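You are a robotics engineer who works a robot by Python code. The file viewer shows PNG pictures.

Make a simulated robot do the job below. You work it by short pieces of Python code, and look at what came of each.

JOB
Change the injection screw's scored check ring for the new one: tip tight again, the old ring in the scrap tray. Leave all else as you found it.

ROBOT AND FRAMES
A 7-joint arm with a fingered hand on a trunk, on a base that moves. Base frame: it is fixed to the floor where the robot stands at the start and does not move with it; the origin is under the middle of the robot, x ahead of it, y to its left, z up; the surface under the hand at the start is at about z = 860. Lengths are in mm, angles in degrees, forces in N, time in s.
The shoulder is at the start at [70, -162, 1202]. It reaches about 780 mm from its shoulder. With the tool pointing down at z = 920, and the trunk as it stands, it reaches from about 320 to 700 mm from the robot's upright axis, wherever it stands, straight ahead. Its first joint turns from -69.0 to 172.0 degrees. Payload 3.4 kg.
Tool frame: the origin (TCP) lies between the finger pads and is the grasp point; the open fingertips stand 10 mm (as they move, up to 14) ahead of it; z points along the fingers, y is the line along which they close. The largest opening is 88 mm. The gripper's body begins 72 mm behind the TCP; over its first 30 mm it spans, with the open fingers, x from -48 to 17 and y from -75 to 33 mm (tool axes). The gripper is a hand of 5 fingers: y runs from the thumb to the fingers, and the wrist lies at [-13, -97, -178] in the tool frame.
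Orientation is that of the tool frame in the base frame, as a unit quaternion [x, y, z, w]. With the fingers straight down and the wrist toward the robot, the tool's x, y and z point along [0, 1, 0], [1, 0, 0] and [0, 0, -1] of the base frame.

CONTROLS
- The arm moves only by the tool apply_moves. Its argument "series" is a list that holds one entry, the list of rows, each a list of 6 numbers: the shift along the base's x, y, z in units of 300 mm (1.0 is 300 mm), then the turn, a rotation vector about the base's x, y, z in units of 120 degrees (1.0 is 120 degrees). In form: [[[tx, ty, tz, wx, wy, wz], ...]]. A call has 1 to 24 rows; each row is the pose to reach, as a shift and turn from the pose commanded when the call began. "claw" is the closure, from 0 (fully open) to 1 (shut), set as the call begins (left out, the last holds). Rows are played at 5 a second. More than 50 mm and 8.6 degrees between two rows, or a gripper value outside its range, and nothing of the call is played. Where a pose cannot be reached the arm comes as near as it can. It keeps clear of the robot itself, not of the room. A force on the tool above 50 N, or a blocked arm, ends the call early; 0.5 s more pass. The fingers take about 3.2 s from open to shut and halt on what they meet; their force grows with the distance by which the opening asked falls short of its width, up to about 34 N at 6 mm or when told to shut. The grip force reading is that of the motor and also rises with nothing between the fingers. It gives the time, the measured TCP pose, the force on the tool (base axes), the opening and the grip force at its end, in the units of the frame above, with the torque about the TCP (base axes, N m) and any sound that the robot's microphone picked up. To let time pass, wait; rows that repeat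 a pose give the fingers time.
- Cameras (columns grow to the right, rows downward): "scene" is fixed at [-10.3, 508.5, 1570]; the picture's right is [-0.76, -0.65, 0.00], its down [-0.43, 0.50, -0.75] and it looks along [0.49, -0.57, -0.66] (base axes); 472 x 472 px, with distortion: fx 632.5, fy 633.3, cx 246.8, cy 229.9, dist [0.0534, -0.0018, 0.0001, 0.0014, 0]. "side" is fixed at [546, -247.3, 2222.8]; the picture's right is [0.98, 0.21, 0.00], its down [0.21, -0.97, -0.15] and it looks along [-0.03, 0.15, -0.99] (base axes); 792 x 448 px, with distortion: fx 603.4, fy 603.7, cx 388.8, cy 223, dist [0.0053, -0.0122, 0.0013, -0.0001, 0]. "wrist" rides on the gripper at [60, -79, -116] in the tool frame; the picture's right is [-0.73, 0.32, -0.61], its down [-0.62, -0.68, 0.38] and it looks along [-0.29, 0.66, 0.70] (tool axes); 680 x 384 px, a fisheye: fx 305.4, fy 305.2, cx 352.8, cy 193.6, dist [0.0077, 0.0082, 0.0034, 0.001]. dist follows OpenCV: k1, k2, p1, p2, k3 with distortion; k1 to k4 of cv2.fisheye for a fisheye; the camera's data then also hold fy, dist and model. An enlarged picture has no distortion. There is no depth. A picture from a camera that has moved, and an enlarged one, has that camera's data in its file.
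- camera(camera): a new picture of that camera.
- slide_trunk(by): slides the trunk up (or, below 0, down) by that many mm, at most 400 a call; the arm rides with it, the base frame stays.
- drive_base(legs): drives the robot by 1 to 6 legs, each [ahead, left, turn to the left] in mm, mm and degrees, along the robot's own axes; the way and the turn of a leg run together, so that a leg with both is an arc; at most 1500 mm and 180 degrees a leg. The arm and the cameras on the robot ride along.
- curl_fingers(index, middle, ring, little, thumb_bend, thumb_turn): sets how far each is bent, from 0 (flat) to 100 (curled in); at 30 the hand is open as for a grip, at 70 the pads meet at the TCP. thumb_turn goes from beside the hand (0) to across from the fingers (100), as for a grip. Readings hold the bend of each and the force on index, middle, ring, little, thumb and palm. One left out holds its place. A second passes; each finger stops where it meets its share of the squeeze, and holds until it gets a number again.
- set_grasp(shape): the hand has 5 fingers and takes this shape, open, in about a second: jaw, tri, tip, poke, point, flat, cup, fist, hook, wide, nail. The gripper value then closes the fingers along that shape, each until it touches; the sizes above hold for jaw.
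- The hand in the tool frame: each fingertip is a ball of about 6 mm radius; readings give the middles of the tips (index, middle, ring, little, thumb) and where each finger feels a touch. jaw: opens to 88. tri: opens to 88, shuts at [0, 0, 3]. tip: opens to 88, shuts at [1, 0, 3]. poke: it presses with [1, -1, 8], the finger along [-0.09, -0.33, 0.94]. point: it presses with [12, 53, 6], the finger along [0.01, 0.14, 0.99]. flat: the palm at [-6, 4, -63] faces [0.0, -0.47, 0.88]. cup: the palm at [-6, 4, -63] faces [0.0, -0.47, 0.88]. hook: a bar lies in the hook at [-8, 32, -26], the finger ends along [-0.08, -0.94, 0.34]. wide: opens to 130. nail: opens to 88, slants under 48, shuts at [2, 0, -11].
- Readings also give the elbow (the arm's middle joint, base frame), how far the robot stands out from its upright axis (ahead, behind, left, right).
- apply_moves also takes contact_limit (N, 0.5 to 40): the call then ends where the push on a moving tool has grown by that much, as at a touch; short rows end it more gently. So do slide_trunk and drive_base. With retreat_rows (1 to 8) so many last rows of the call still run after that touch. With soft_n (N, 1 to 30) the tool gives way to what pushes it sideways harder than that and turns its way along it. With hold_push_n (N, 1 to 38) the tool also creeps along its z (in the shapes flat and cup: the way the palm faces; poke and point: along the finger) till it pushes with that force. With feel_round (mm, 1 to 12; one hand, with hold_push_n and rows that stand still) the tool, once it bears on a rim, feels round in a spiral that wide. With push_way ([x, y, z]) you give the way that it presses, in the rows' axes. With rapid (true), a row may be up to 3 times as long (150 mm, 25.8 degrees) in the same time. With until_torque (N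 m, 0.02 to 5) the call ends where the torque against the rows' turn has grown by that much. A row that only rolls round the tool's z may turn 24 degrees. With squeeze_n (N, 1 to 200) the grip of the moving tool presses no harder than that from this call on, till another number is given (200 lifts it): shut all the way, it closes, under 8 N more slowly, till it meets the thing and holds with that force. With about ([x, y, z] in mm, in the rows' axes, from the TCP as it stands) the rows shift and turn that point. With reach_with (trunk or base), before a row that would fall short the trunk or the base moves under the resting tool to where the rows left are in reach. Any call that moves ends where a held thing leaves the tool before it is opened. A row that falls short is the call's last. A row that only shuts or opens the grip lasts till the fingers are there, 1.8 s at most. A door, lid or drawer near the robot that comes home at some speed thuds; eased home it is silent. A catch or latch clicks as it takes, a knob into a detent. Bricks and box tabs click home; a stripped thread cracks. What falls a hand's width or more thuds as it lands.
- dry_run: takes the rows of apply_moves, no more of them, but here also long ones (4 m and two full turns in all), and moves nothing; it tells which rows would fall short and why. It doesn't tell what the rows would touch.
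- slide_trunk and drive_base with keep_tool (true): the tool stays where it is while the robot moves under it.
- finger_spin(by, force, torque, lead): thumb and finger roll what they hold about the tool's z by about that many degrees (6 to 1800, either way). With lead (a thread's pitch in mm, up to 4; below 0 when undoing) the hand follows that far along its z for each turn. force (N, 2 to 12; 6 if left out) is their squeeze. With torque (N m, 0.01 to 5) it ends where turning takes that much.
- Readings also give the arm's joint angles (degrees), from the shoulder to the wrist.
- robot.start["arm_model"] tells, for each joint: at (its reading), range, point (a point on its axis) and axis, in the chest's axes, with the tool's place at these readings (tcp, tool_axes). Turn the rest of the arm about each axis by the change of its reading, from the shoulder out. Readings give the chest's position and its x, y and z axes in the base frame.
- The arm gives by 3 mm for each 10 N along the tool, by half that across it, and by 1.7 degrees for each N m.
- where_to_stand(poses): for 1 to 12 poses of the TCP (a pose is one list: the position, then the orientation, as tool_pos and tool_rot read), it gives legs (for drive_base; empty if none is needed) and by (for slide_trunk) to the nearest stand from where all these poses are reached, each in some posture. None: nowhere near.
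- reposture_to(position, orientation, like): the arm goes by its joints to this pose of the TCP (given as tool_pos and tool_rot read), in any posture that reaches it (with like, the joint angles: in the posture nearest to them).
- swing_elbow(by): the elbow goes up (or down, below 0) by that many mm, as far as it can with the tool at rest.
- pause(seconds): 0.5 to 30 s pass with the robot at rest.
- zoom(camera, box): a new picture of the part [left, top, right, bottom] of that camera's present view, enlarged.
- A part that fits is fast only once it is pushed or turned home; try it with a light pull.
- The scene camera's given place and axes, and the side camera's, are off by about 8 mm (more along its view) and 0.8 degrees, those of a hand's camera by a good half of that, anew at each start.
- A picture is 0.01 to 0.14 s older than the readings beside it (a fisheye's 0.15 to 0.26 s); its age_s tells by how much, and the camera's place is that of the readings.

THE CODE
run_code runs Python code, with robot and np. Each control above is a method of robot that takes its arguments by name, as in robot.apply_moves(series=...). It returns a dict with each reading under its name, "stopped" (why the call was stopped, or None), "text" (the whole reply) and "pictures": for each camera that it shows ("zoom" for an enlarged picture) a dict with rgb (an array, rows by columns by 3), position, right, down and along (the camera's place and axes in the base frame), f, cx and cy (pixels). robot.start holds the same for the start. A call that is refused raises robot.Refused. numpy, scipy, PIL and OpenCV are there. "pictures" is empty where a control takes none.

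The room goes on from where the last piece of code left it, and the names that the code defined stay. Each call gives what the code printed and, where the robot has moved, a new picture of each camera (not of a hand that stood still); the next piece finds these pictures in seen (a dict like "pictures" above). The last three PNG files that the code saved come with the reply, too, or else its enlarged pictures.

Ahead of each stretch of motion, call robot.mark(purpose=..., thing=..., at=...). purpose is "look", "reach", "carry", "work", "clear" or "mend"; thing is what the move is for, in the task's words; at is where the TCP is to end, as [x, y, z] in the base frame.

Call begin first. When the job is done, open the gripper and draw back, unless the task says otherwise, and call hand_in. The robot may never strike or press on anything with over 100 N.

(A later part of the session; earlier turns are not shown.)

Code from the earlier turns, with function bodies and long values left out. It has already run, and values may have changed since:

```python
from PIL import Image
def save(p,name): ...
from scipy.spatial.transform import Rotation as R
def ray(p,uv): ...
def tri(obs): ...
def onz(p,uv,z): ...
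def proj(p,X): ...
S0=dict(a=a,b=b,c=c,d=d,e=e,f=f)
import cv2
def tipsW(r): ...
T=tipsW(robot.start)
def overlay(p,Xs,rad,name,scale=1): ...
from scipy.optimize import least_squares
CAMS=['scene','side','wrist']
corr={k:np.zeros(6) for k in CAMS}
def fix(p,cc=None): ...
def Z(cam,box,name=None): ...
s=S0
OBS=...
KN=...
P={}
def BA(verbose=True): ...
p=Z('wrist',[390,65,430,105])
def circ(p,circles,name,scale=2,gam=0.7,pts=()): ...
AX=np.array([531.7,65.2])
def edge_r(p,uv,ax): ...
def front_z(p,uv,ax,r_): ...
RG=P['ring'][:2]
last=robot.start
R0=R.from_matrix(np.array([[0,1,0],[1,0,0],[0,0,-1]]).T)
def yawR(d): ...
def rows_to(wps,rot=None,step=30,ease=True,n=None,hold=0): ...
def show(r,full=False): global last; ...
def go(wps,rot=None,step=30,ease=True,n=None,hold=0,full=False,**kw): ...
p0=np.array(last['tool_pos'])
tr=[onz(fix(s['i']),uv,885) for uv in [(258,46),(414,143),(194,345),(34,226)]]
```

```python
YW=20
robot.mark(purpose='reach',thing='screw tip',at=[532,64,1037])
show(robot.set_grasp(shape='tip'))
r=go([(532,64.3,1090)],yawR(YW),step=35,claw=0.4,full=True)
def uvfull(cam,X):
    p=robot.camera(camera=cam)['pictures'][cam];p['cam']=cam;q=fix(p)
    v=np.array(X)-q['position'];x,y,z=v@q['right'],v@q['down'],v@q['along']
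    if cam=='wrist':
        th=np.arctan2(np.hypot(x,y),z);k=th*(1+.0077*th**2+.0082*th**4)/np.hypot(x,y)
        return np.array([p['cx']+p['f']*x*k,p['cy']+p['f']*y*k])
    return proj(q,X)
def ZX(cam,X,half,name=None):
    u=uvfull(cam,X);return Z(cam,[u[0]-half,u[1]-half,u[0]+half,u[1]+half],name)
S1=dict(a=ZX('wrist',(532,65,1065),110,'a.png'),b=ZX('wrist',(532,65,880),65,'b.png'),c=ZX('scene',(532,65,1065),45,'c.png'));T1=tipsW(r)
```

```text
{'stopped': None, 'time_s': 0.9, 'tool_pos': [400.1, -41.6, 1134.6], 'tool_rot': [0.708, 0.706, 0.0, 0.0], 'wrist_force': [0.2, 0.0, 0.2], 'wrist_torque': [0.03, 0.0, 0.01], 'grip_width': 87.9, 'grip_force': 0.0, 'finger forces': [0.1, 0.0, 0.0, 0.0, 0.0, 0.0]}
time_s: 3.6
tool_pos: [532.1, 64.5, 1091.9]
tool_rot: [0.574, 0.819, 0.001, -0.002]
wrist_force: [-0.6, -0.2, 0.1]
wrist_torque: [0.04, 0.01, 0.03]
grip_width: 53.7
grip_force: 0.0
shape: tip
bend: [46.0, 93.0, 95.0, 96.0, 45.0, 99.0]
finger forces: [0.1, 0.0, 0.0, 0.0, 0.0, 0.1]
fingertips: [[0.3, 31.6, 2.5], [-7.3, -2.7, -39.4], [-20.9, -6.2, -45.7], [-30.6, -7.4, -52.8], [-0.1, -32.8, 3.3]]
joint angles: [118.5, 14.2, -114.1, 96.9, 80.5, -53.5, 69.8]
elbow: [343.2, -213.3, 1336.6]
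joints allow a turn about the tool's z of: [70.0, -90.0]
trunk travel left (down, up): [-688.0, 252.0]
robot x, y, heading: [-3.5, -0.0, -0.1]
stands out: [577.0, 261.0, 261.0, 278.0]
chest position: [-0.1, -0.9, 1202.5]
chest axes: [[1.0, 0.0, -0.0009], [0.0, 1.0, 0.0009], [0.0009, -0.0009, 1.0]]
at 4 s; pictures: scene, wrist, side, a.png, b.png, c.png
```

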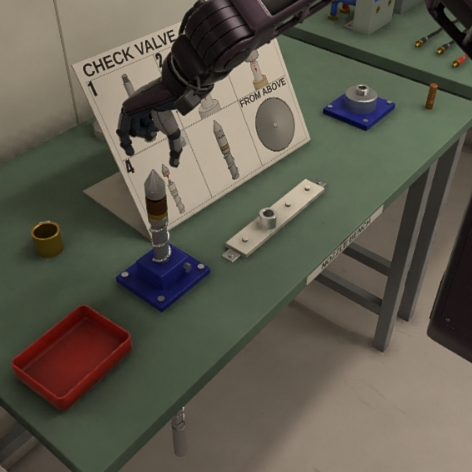

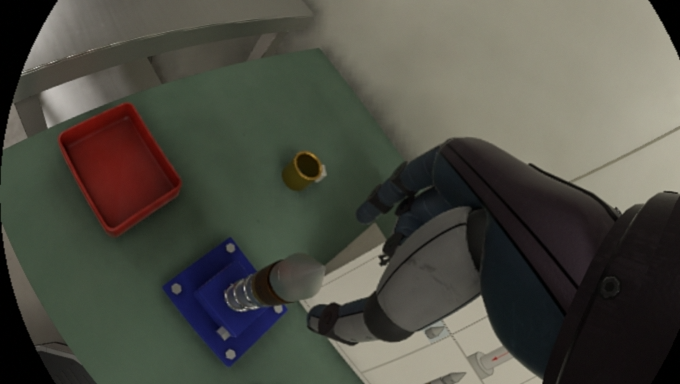

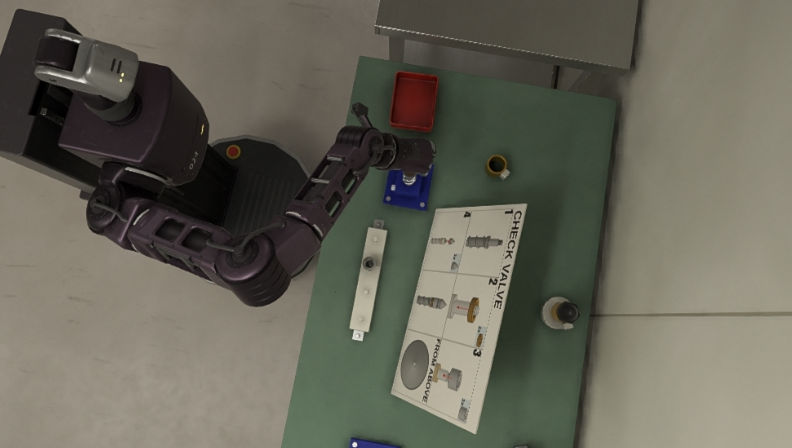

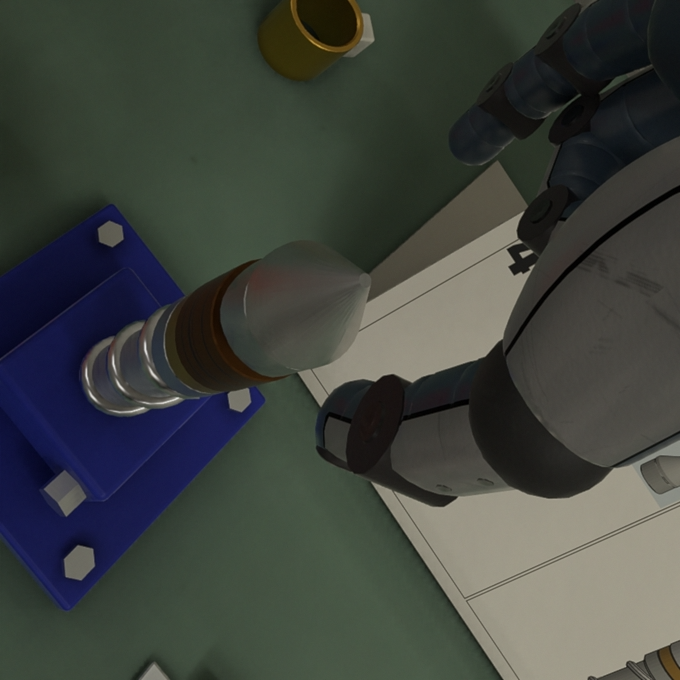

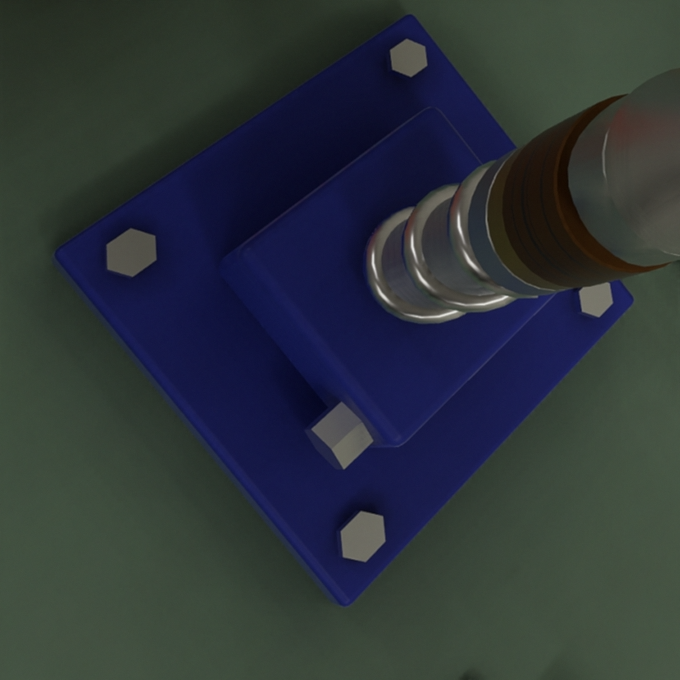

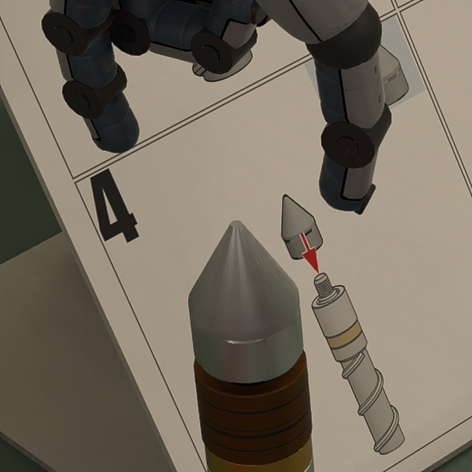

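```python
OBS+=[('apex',S1['a'],(365,279),1.5),('apex',S1['c'],(235,223),1.5),('b++',S1['b'],(408,57),1),('b-+',S1['b'],(131,252),1),('b--',S1['b'],(363,536),1),('b+-',S1['b'],(596,299),1.5)]
KN+=[(T1[0],S1['a'],(474,140),3),(T1[0],S1['c'],(117,131),3),(T1[4],S1['c'],(343,187),4)]
BA()
AX=(P['apex'][:2]*2+np.mean([P[n] for n in('b++','b+-','b-+','b--')],0)[:2])/3;print(AX)
za=P['apex'][2]
cs=[(*AX,za,1.5),(*AX,za-27.5,14.5),(*AX,za-42,14.5),(*AX,za-45,15)]
circ(S1['a'],cs,'a.png',1.5,pts=T1[[0,1,4]]);circ(S1['c'],cs,'b.png',2,pts=T1[[0,1,4]])
```

```text
apex [ 529.43   66.76 1070.35] [1.12 0.64 1.2 ]
b++ [566.32 112.83 878.68] [1.41 0.82 1.97]
b+- [569.72  24.72 878.67] [1.56 1.05 1.97]
b-+ [488.39 109.52 878.67] [1.16 0.78 1.97]
b-- [492.06  21.72 878.66] [1.3  1.07 1.97]
peg1 [484.67 -74.69 877.48] [1.52 1.39 2.08]
peg3 [ 489.23 -194.09  877.47] [1.78 1.99 2.08]
peg4 [ 491.41 -253.76  877.47] [1.93 2.22 2.08]
ring [ 483.46 -132.19  896.04] [1.59 1.63 2.01]
scr1 [483.58 -37.68 867.78] [1.51 1.32 2.24]
{'scene': array([  2.63,  -3.38, -10.39,  -0.55,   0.26,  -1.04]), 'side': array([ 5.76, -2.82,  5.72,  0.18,  0.01, -0.25]), 'wrist': array([ 1.22, -2.29, -1.3 ,  0.4 , -0.32, -0.4 ])} 15.7613110359193
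big [('KN8', 'wrist', array([-0.08, -2.43]))]
[529.33  66.91]
at 4 s; pictures: a.png, b.png
```

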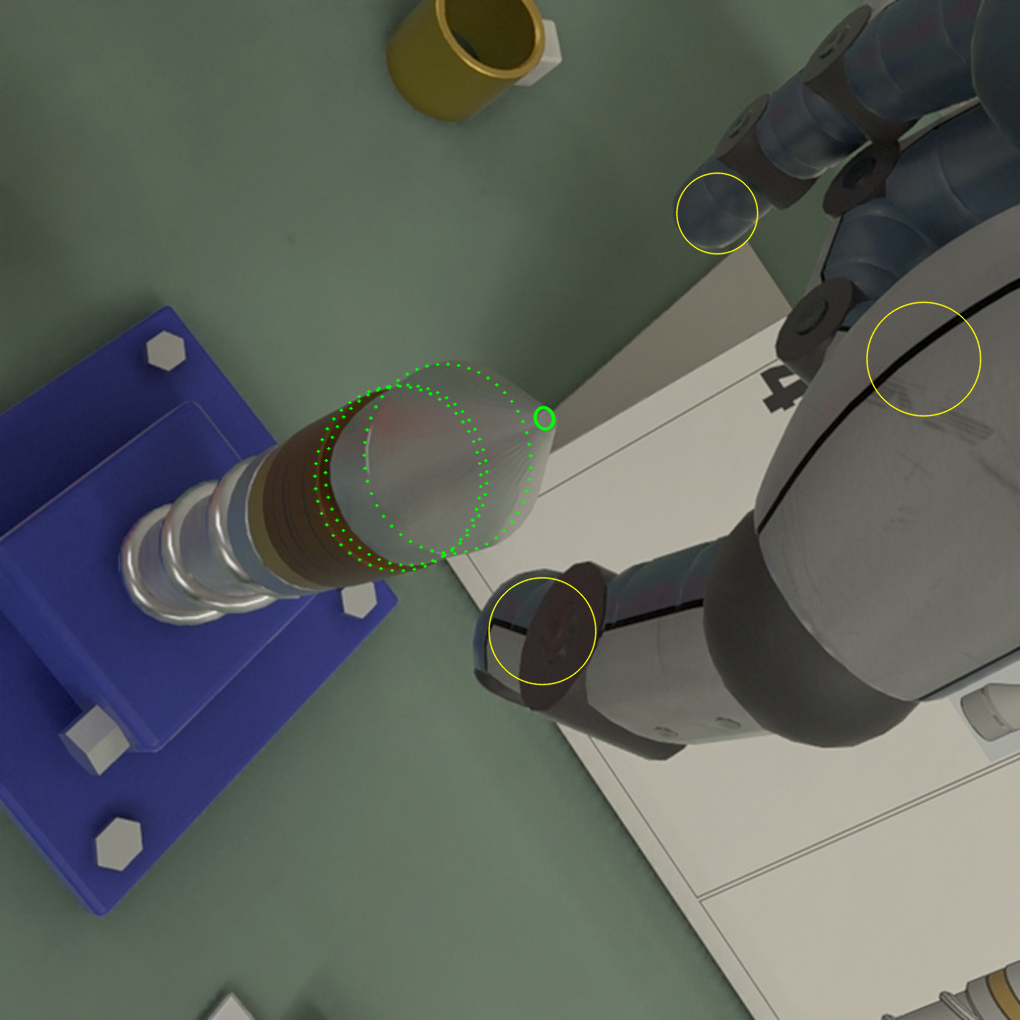

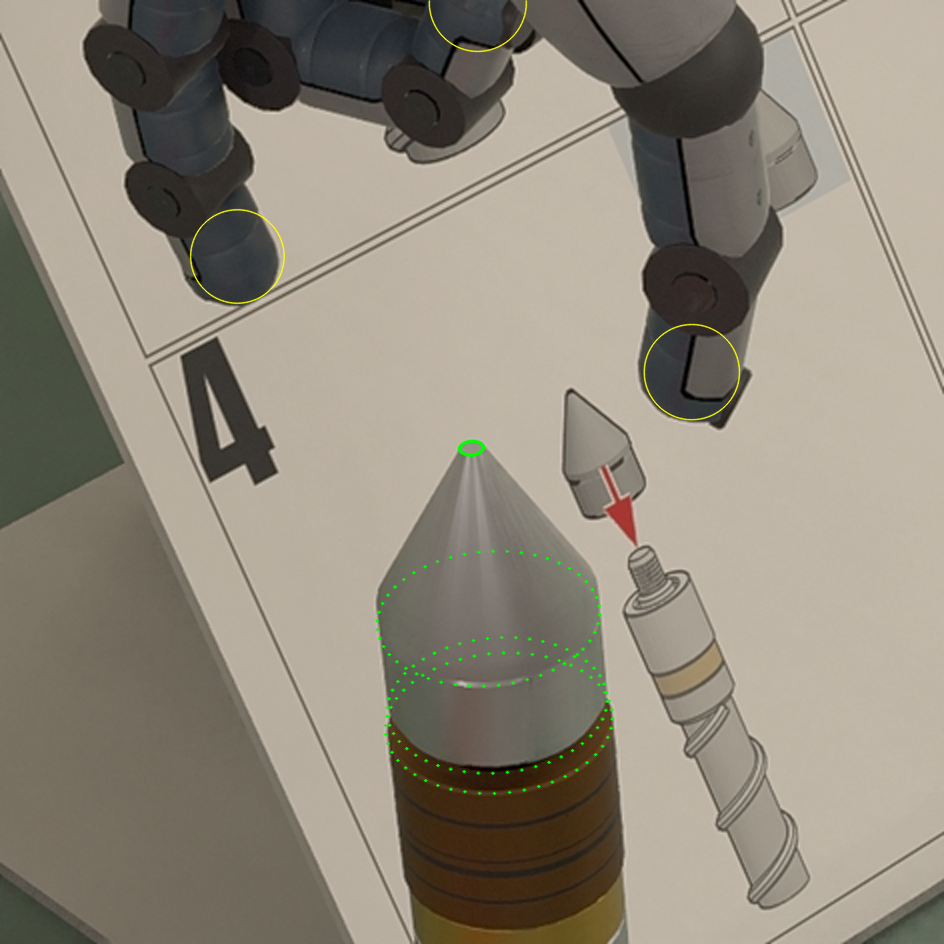

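```python
def toTool(X,r=None):
    r=r or last;return R.from_quat(r['tool_rot']).inv().apply(np.array(X)-np.array(r['tool_pos']))
for nm,u1,u2 in [('midDIP',(543,211),(210.5,51.5)),('midPIP',(574,114),(126,31)),('idxDIP',(494,84),(82,100)),('idxPIP',(557,30),(62,33))]:
    X,e_=tri([(fix(S1['a']),u1),(fix(S1['c']),u2)]);print(nm,toTool(X),e_)
```

```text
midDIP [ -1.6    3.22 -26.55] [0.1, 0.1]
midPIP [ -1.46  26.94 -26.81] [0.0, 0.0]
idxDIP [ 8.44 35.98 -9.91] [0.0, 0.0]
idxPIP [ 10.73  37.65 -30.58] [0.2, 0.2]
at 4 s; pictures: none, as the robot has not moved
```

```python
p0=np.array(last['tool_pos'])
t=np.array([*AX,1039.])
rr=robot.dry_run(series=[[list((t-p0)/300)+[0,0,(y_-20)/120] for y_ in (-30,-40,-20,0,20,40,60,80,100,110,120)]]);print(rr['text'])
robot.mark(purpose='reach',thing='screw tip',at=[float(x) for x in t])
r=show(robot.set_grasp(shape='tri'));print(r['fingertips'])
r=go([t],yawR(-30),claw=0.5,full=True)
S2=dict(a=ZX('wrist',(*AX,1040),90,'a.png'),c=ZX('scene',(*AX,1045),45,'c.png'));T2=tipsW(r)
circ(S2['a'],cs,'a.png',1.2,pts=T2[[0,1,4]]);circ(S2['c'],cs,'c.png',1.7,pts=T2[[0,1,4]])
```

```text
every row is in reach
fingertips at the last pose, as now bent (base frame): [[513.0, 95.0, 1035.0], [536.0, 69.0, 1076.0], [550.0, 73.0, 1083.0], [559.0, 77.0, 1089.0], [545.0, 39.0, 1034.0]]
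{'stopped': None, 'time_s': 4.5, 'tool_pos': [532.1, 64.7, 1091.6], 'tool_rot': [0.574, 0.819, 0.001, -0.002], 'wrist_force': [-0.6, -0.2, 0.5], 'wrist_torque': [-0.02, 0.0, 0.02], 'grip_width': 78.4, 'grip_force': 0.1, 'finger forces': [0.0, 0.1, 0.1, 0.0, 0.0, 0.0]}
[[7.0, 48.7, 1.5], [-7.2, 46.2, 3.2], [-20.9, -6.2, -45.7], [-30.6, -7.4, -52.8], [0.0, -50.8, 1.1]]
time_s: 7.2
tool_pos: [528.4, 68.0, 1037.7]
tool_rot: [0.866, 0.501, 0.001, 0.0]
wrist_force: [0.0, -0.4, -0.4]
wrist_torque: [0.01, 0.02, 0.02]
grip_width: 43.8
grip_force: 0.0
shape: tri
bend: [50.0, 50.0, 95.0, 96.0, 50.0, 100.0]
finger forces: [0.0, 0.1, 0.1, 0.0, 0.1, 0.0]
fingertips: [[7.4, 28.2, 3.2], [-6.4, 28.3, 3.4], [-20.6, -6.2, -46.9], [-30.6, -7.4, -52.8], [-0.3, -28.1, 3.0]]
joint angles: [113.2, -1.9, -117.1, 86.8, 81.3, -80.5, 117.7]
elbow: [357.1, -126.3, 1310.2]
joints allow a turn about the tool's z of: [30.0, -150.0]
trunk travel left (down, up): [-688.0, 252.0]
robot x, y, heading: [-3.5, -0.0, -0.1]
stands out: [578.0, 261.0, 261.0, 261.0]
chest position: [1.3, -0.1, 1201.8]
chest axes: [[1.0, 0.0, -0.001], [0.0, 1.0, 0.0005], [0.001, -0.0005, 1.0]]
at 7 s; pictures: scene, wrist, side, a.png, c.png
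```

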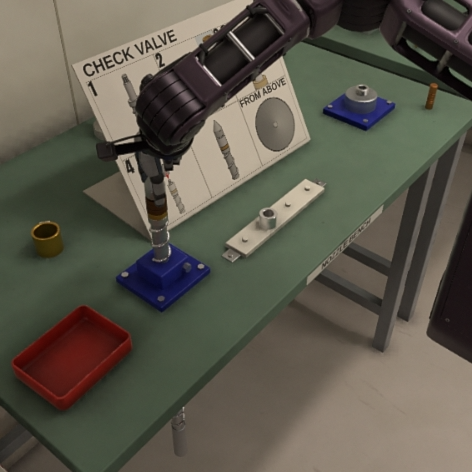

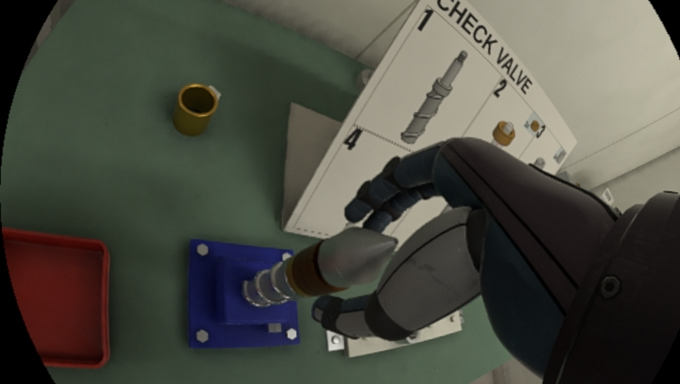

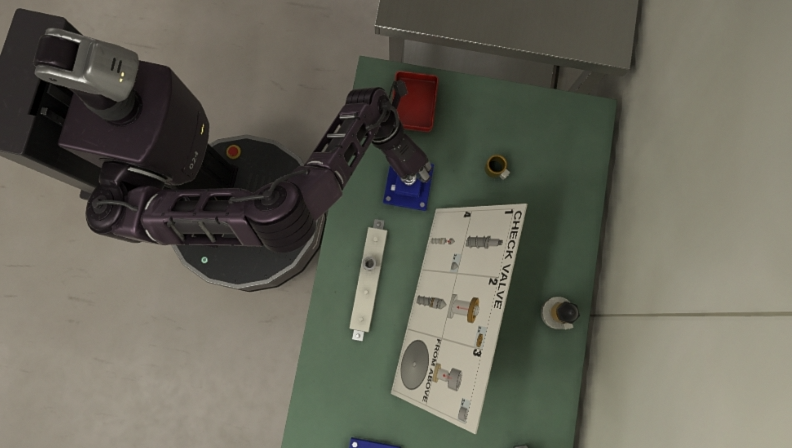

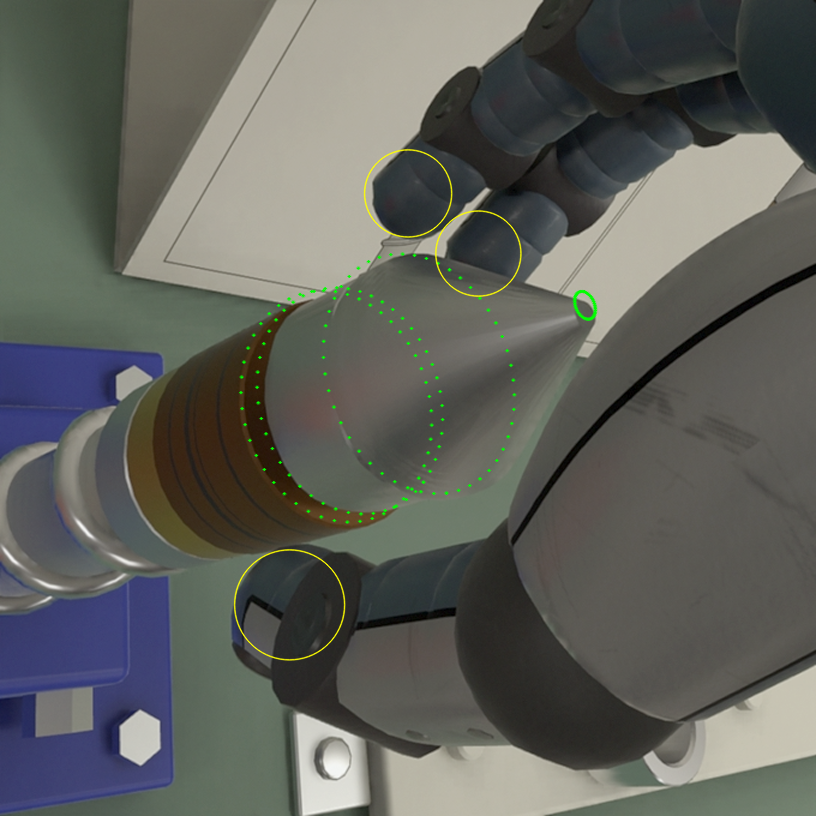

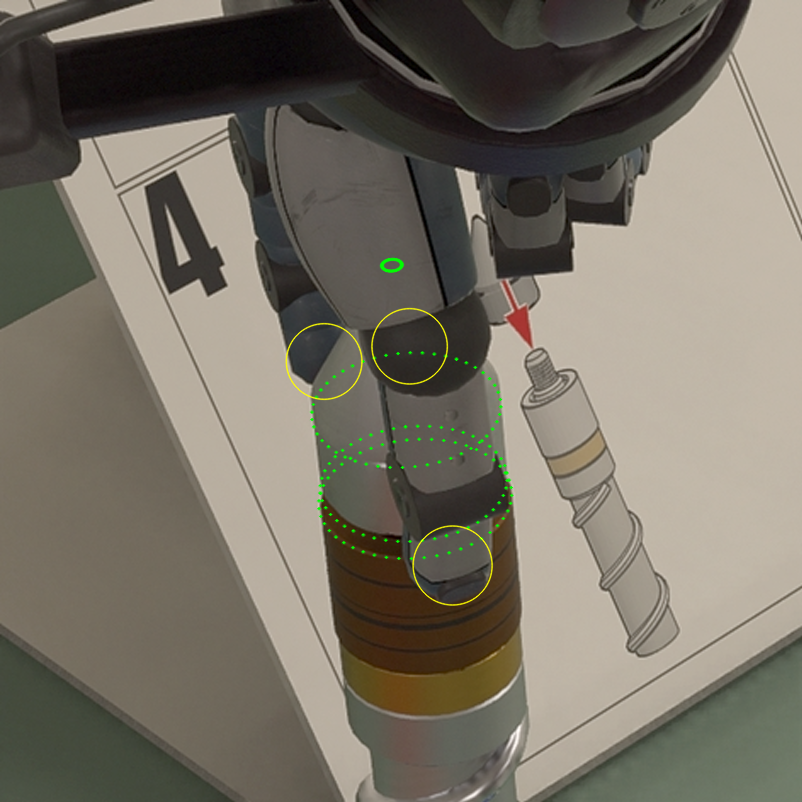

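```python
OBS+=[('apex',S2['a'],(585/1.2,310/1.2),2.5),('b--',S2['a'],(140/1.2,737/1.2),1.5)]
def rel(rows,full=False,**kw):
    return show(robot.apply_moves(series=[[[float(r_[0])/300,float(r_[1])/300,float(r_[2])/300,0.,0.,float(r_[3])/120] for r_ in rows]],**kw),full)
def yaw(r=None):
    r=r or last;y=R.from_quat(r['tool_rot']).apply([0,1,0]);return float(np.degrees(np.arctan2(y[1],y[0])))
r=rel([(0.5,-0.6,1.3,0)]*5,full=True,claw=1)
```

```text
time_s: 8.6
tool_pos: [530.9, 67.4, 1040.0]
tool_rot: [0.866, 0.501, 0.001, 0.0]
wrist_force: [2.8, -0.4, 0.3]
mean force: [0.91, -0.27, 0.43]
wrist_torque: [0.0, -0.02, -0.04]
grip_width: 22.2
grip_force: 33.5
shape: tri
bend: [60.0, 60.0, 97.0, 97.0, 59.0, 100.0]
finger forces: [12.6, 11.8, 0.0, 0.0, 21.8, 0.0]
fingertips: [[7.2, 16.4, 4.1], [-8.5, 17.3, 2.6], [-21.5, -6.0, -49.8], [-30.3, -5.4, -53.4], [1.2, -15.1, 1.7]]
touch: [[6.6, 13.4, 2.4], [-6.7, 13.7, 3.5], -, -, [0.3, -13.1, 2.5]]
joint angles: [113.3, -1.8, -117.1, 86.8, 81.3, -80.5, 117.7]
elbow: [357.3, -126.2, 1312.0]
joints allow a turn about the tool's z of: [30.0, -150.0]
trunk travel left (down, up): [-688.0, 252.0]
robot x, y, heading: [-3.5, -0.0, -0.1]
stands out: [573.0, 261.0, 261.0, 261.0]
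chest position: [3.0, -0.5, 1201.0]
chest axes: [[1.0, 0.0, -0.0019], [0.0, 1.0, 0.0006], [0.0019, -0.0006, 1.0]]
at 9 s; pictures: scene, wrist, side
```

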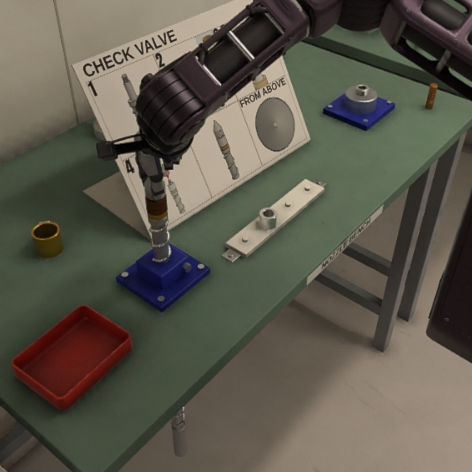

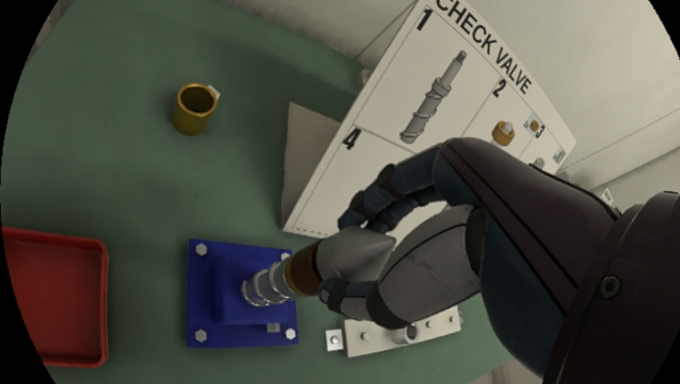

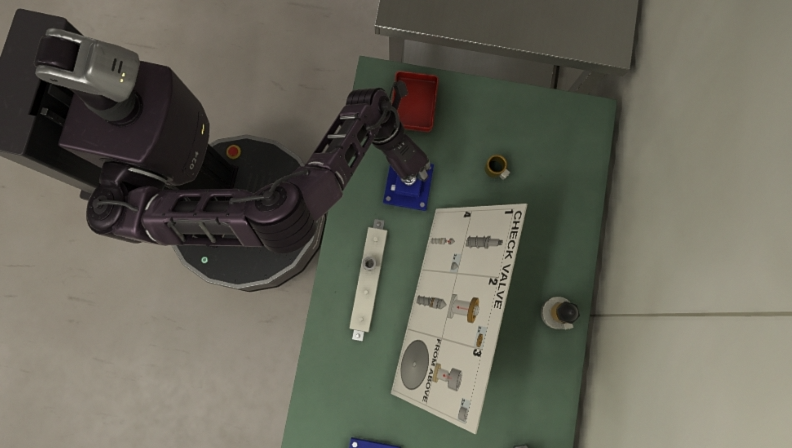

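```python
robot.mark(purpose='work',thing='screw tip',at=[531,67,1040])
r=rel([(0,0,0,a_) for a_ in (2,4,7,10,14,18,24,30)],full=True,until_torque=0.6)
```

```text
time_s: 10.7
tool_pos: [529.2, 65.9, 1039.0]
tool_rot: [0.711, 0.703, 0.001, 0.005]
wrist_force: [2.7, -3.6, 0.7]
wrist_torque: [-0.06, -0.13, -0.25]
grip_width: 15.9
grip_force: 34.4
shape: tri
bend: [61.0, 62.0, 100.0, 100.0, 60.0, 96.0]
finger forces: [15.6, 22.5, 0.0, 0.0, 31.9, 0.0]
fingertips: [[8.4, 15.4, 4.2], [-7.7, 15.3, 3.0], [-21.6, -4.0, -55.6], [-31.4, -5.1, -60.8], [8.1, -14.6, 1.9]]
touch: [[8.2, 11.1, 3.8], [-6.0, 13.0, 7.3], -, -, [6.0, -13.6, 1.9]]
joint angles: [115.7, 6.5, -119.3, 97.4, 72.5, -62.8, 98.6]
elbow: [355.8, -173.8, 1324.5]
joints allow a turn about the tool's z of: [60.0, -120.0]
trunk travel left (down, up): [-688.0, 252.0]
robot x, y, heading: [-3.5, -0.0, -0.1]
stands out: [577.0, 261.0, 261.0, 261.0]
chest position: [2.7, -2.4, 1202.0]
chest axes: [[1.0, 0.0001, -0.0019], [-0.0001, 1.0, 0.0016], [0.0019, -0.0016, 1.0]]
at 11 s; pictures: scene, wrist, side
```

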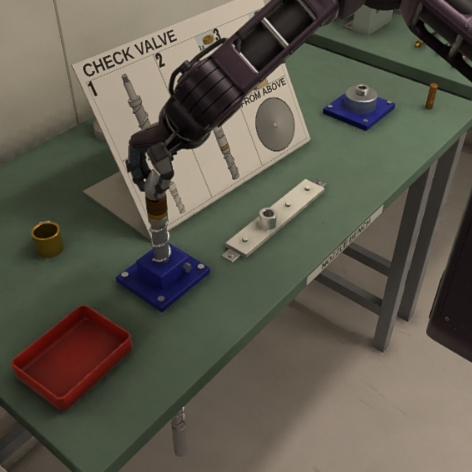

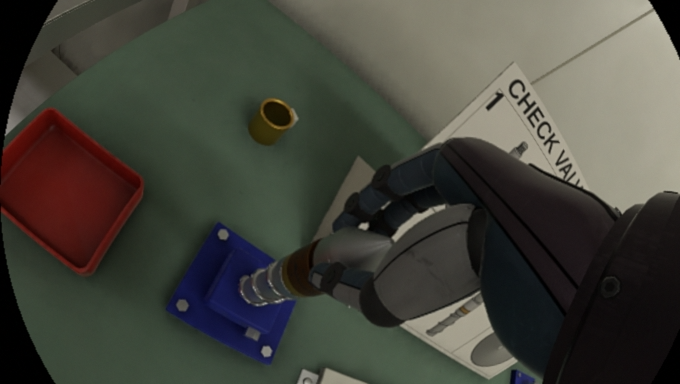

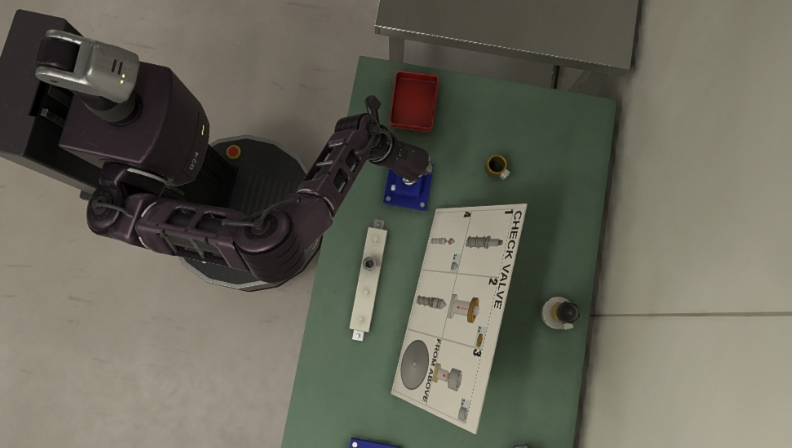

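```python
S3=dict(a=ZX('wrist',(*AX,1040),70,'a.png'),c=ZX('scene',(*AX,1045),45,'c.png'));T3=tipsW(r)
circ(S3['a'],[],'a.png',1.2,pts=T3[[0,1,4]]);circ(S3['c'],[cs[0]],'c.png',1.7,pts=T3[[0,1,4]])
print(robot.camera(camera='scene')['text'])
```

```text
taken
at 11 s; pictures: a.png, c.png
```

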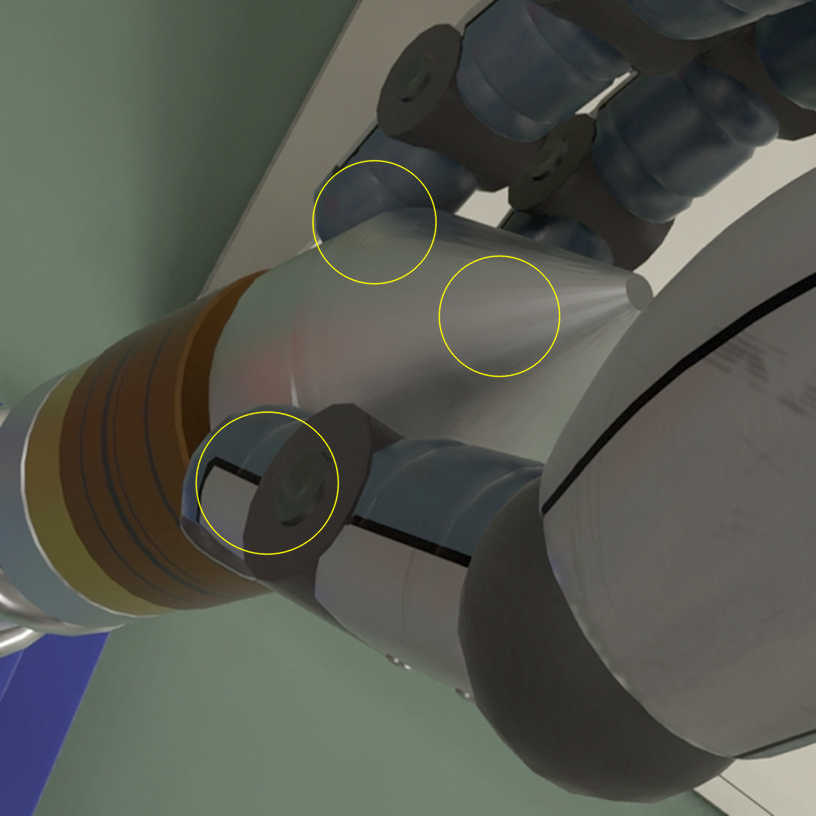

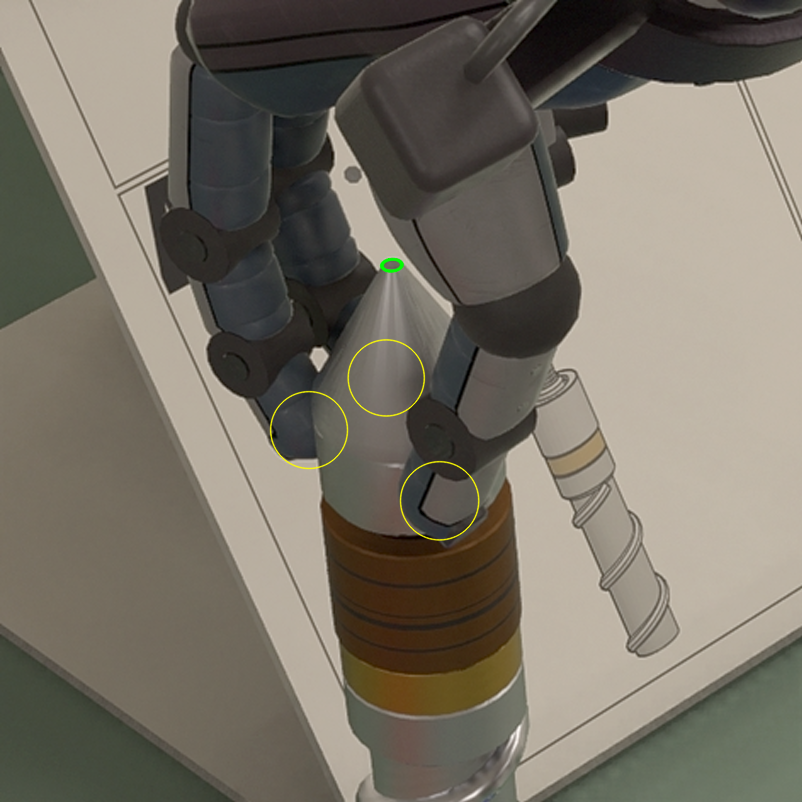

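```python
from scipy.ndimage import map_coordinates, gaussian_filter
def patch(p,X,w=10,h=10,res=0.1):
    q=fix(p);v=np.array(X)-q['position'];n=np.array([v[1],-v[0],0]);n/=np.linalg.norm(n)
    us=np.arange(-w,w,res);zs=np.arange(h,-h,-res)
    G=np.array(X)[None,None]+us[None,:,None]*n+zs[:,None,None]*np.array([0,0,1.])-q['position']
    dz=G@q['along'];U=q['cx']+q['f']*(G@q['right'])/dz;V=q['cy']+q['f']*(G@q['down'])/dz
    im=np.asarray(p['rgb']).astype(float)
    return np.stack([map_coordinates(im[...,k],[V,U],order=3,mode='nearest') for k in range(3)],-1)
def rise(pA,pB,X,w=5,h=4,rng=np.arange(-1,1.01,.02)):
    A=patch(pA,X,w,h,.2);A=A-A.mean((0,1));sc=[]
    for d_ in rng:
        B=patch(pB,np.array(X)+[0,0,d_],w,h,.2);B=B-B.mean((0,1));sc.append((A*B).sum()/np.sqrt((A*A).sum()*(B*B).sum()))
    k=int(np.argmax(sc));return round(float(rng[k]),2),round(float(sc[k]),3)
q=fix(S1['c']);v=np.array([*AX,0])-q['position'];nR=np.array([v[1],-v[0],0]);nR/=np.linalg.norm(nR)
print('apex',rise(S1['c'],S3['c'],np.array([*AX,za-1])-nR*1.5,4,4))
print('cone',rise(S1['c'],S3['c'],np.array([*AX,za-7])-nR*5,3,4))
print('ring ref',rise(S1['c'],S3['c'],np.array([*AX,za-72]),10,10))
print('gap',rise(S1['c'],S3['c'],np.array([*AX,za-51])-nR*9,4,5))
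ims=[patch(p_,(*AX,za-25),20,35,.08) for p_ in (S1['c'],S3['c'])]
Image.fromarray(np.clip((np.clip(np.hstack(ims),0,255)/255)**.7*255,0,255).astype(np.uint8)).save('a.png')
```

```text
apex (0.48, 0.083)
cone (1.0, -0.739)
ring ref (-0.02, 0.978)
gap (0.02, 0.994)
at 11 s; pictures: a.png
```

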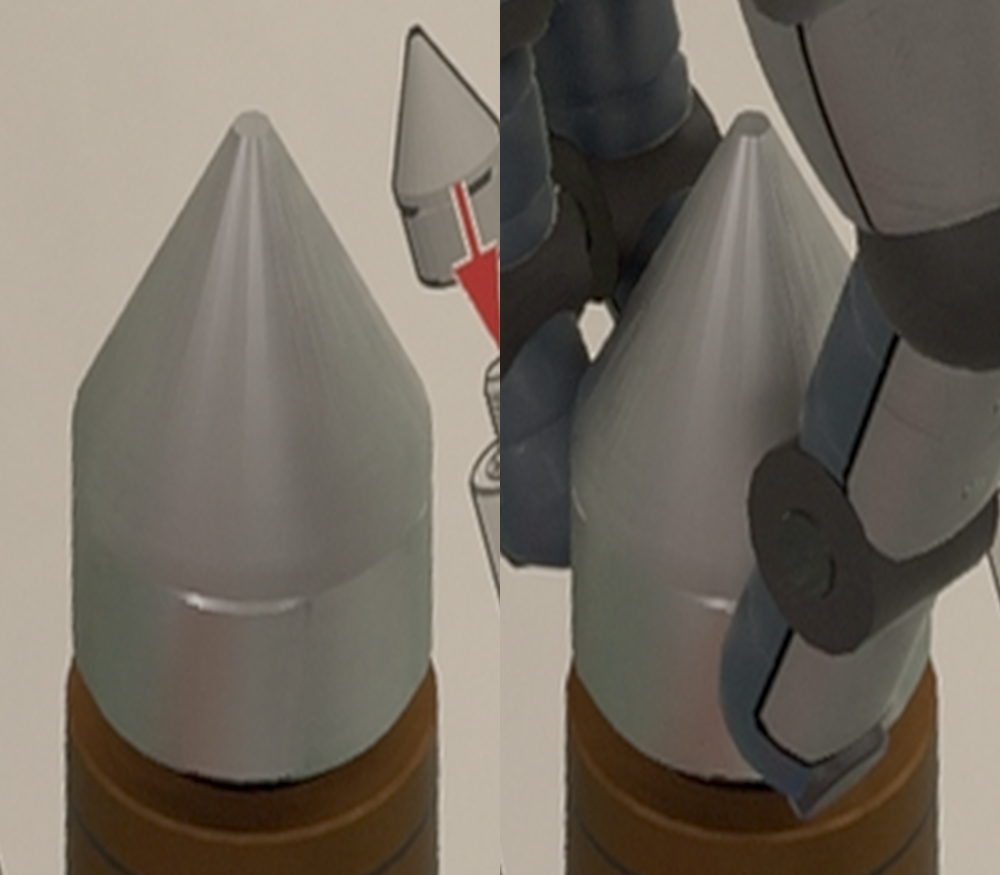

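```python
robot.mark(purpose='work',thing='screw tip',at=[529,61,1039])
r=rel([(0,0,0,0),(0,0,0,0),(0,-1,0,0),(0,-3,0,0),(0,-4.5,0,0)],claw=0.55);print(r['fingertips'])
r=rel([(0,0,0,0)]*9,full=True,claw=1)
```

```text
{'stopped': None, 'time_s': 13.6, 'tool_pos': [529.5, 63.7, 1038.2], 'tool_rot': [0.707, 0.707, 0.0, 0.003], 'wrist_force': [0.4, 1.0, -0.4], 'wrist_torque': [0.02, 0.0, 0.0], 'grip_width': 40.1, 'grip_force': 0.1, 'finger forces': [0.0, 0.1, 0.0, 0.0, 0.0, 0.1]}
[[6.7, 25.9, 4.7], [-7.3, 25.4, 3.4], [-20.6, -6.0, -46.7], [-31.7, -6.7, -52.2], [-0.4, -26.4, 2.3]]
time_s: 16.5
tool_pos: [528.8, 61.3, 1039.6]
tool_rot: [0.708, 0.706, 0.0, 0.003]
wrist_force: [0.3, -1.2, -0.2]
mean force: [0.81, -0.62, 0.09]
wrist_torque: [0.0, -0.04, -0.03]
grip_width: 19.3
grip_force: 23.4
shape: tri
bend: [59.0, 62.0, 100.0, 100.0, 60.0, 100.0]
finger forces: [10.5, 11.3, 0.1, 0.0, 21.1, 0.1]
fingertips: [[8.6, 19.8, 3.4], [-8.4, 15.4, 2.6], [-20.8, -4.6, -55.5], [-31.4, -3.2, -57.9], [0.3, -16.7, 2.4]]
touch: [[7.5, 14.5, 3.7], [-5.8, 13.1, 4.8], -, -, [1.1, -12.2, 2.4]]
joint angles: [115.7, 7.3, -119.2, 98.1, 72.2, -62.4, 98.2]
elbow: [357.5, -177.7, 1323.0]
joints allow a turn about the tool's z of: [60.0, -120.0]
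trunk travel left (down, up): [-688.0, 252.0]
robot x, y, heading: [-3.5, -0.0, -0.1]
stands out: [576.0, 261.0, 261.0, 261.0]
chest position: [0.9, -1.7, 1201.3]
chest axes: [[1.0, 0.0, -0.0013], [0.0, 1.0, 0.001], [0.0013, -0.001, 1.0]]
at 17 s; pictures: scene, wrist, side
```

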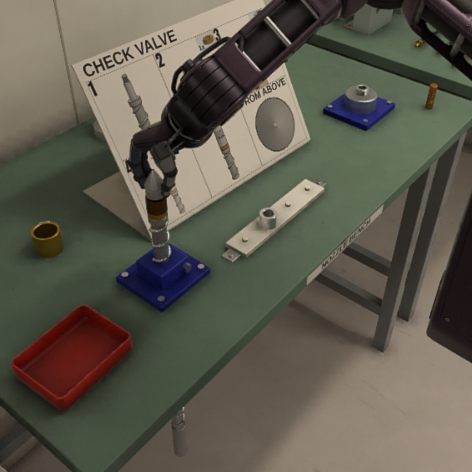

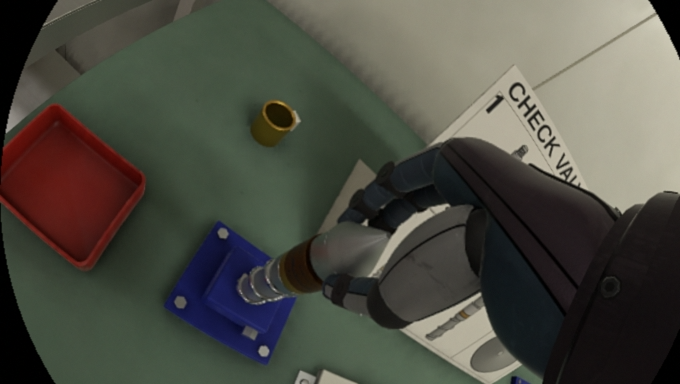

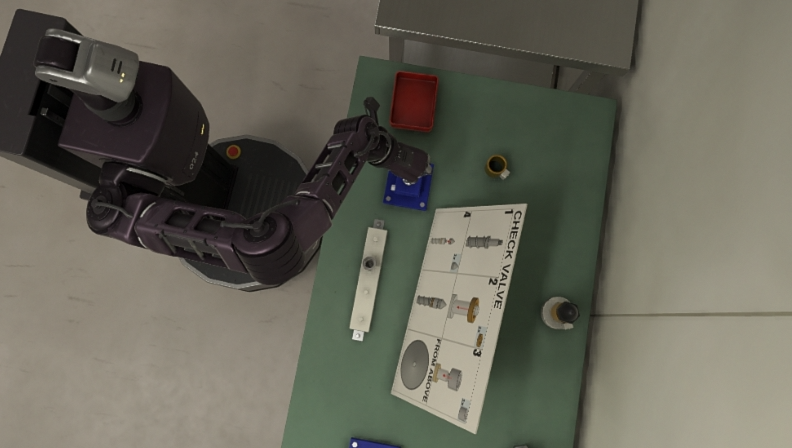

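```python
r=rel([(0,0,0,a_) for a_ in (3,7,11,15,19)],full=True,until_torque=0.7,about=[1.0,4.2,0])
```

```text
time_s: 17.9
tool_pos: [530.7, 61.6, 1039.1]
tool_rot: [0.579, 0.815, 0.001, 0.003]
wrist_force: [-0.4, 0.5, -0.3]
wrist_torque: [-0.01, -0.02, -0.03]
grip_width: 19.7
grip_force: 23.5
shape: tri
bend: [59.0, 62.0, 100.0, 100.0, 60.0, 100.0]
finger forces: [10.9, 11.3, 0.0, 0.0, 22.4, 0.1]
fingertips: [[6.7, 18.1, 3.0], [-8.4, 15.4, 2.6], [-21.0, -3.0, -54.6], [-31.4, -3.2, -57.9], [0.3, -16.7, 2.4]]
touch: [[6.9, 15.5, 2.7], [-6.0, 12.2, 3.5], -, -, [-0.5, -12.6, 2.4]]
joint angles: [112.1, 14.4, -115.5, 99.7, 69.5, -53.5, 77.6]
elbow: [356.8, -211.1, 1305.7]
joints allow a turn about the tool's z of: [80.0, -100.0]
trunk travel left (down, up): [-688.0, 252.0]
robot x, y, heading: [-3.5, -0.0, -0.1]
stands out: [580.0, 261.0, 261.0, 278.0]
chest position: [0.6, -1.6, 1201.2]
chest axes: [[1.0, 0.0001, -0.0011], [-0.0001, 1.0, 0.001], [0.0011, -0.001, 1.0]]
at 18 s; pictures: scene, wrist, side
```

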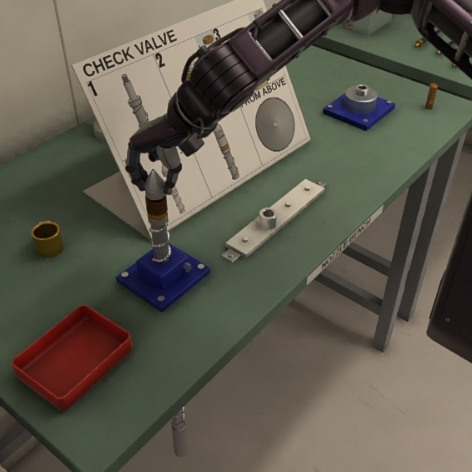

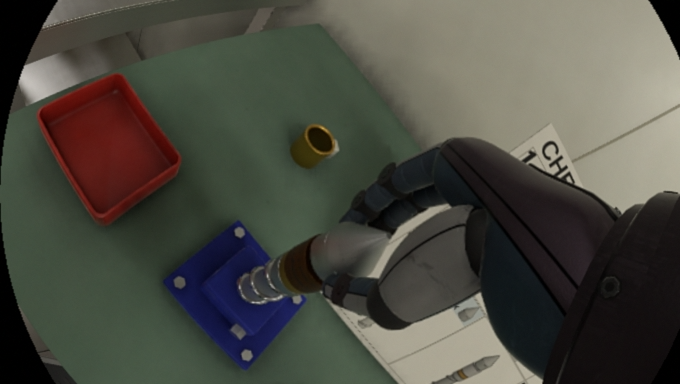

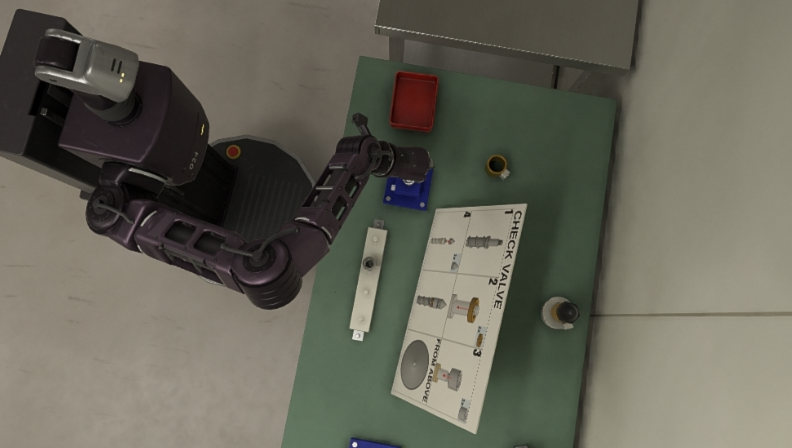

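```python
n=11
r=rel([(0,0,0.45*k/n,91*k/n) for k in range(1,n+1)],full=True,until_torque=0.5,about=[-0.5,4.0,0])
S4=dict(c=ZX('scene',(*AX,1045),45,'c.png'))
print('apex',rise(S1['c'],S4['c'],np.array([*AX,za-1])-nR*1.5,4,4))
print('ring ref',rise(S1['c'],S4['c'],np.array([*AX,za-72]),10,10))
print('gap',rise(S1['c'],S4['c'],np.array([*AX,za-51]),6,2))
ims=[patch(p_,(*AX,za-25),20,35,.08) for p_ in (S1['c'],S4['c'])]
Image.fromarray(np.clip((np.clip(np.hstack(ims),0,255)/255)**.7*255,0,255).astype(np.uint8)).save('c.png')
```

```text
time_s: 20.5
tool_pos: [536.3, 65.7, 1038.0]
tool_rot: [-0.176, 0.984, 0.008, 0.002]
wrist_force: [6.9, -0.5, 0.9]
wrist_torque: [-0.03, -0.04, 0.01]
grip_width: 17.5
grip_force: 34.4
shape: tri
bend: [60.0, 67.0, 100.0, 100.0, 60.0, 100.0]
finger forces: [17.3, 10.1, 0.0, 0.1, 31.1, 0.0]
fingertips: [[-0.4, 17.0, 2.0], [-10.0, 10.6, 1.4], [-21.0, -3.0, -54.6], [-31.4, -3.2, -57.9], [-0.1, -14.9, 1.8]]
touch: [[1.3, 15.0, 2.4], [-7.2, 8.5, 4.9], -, -, [0.9, -11.8, 2.4]]
joint angles: [91.8, 10.8, -90.3, 57.3, 125.9, -74.8, -68.4]
elbow: [381.5, -193.4, 1212.1]
joints allow a turn about the tool's z of: [170.0, -10.0]
trunk travel left (down, up): [-688.0, 252.0]
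robot x, y, heading: [-3.5, -0.0, -0.1]
stands out: [638.0, 261.0, 261.0, 261.0]
chest position: [2.3, -1.5, 1201.8]
chest axes: [[1.0, -0.0002, -0.0027], [0.0002, 1.0, 0.001], [0.0027, -0.001, 1.0]]
apex (-1.0, 0.334)
ring ref (0.0, 0.974)
gap (0.72, 0.962)
at 20 s; pictures: scene, wrist, side, c.png
```

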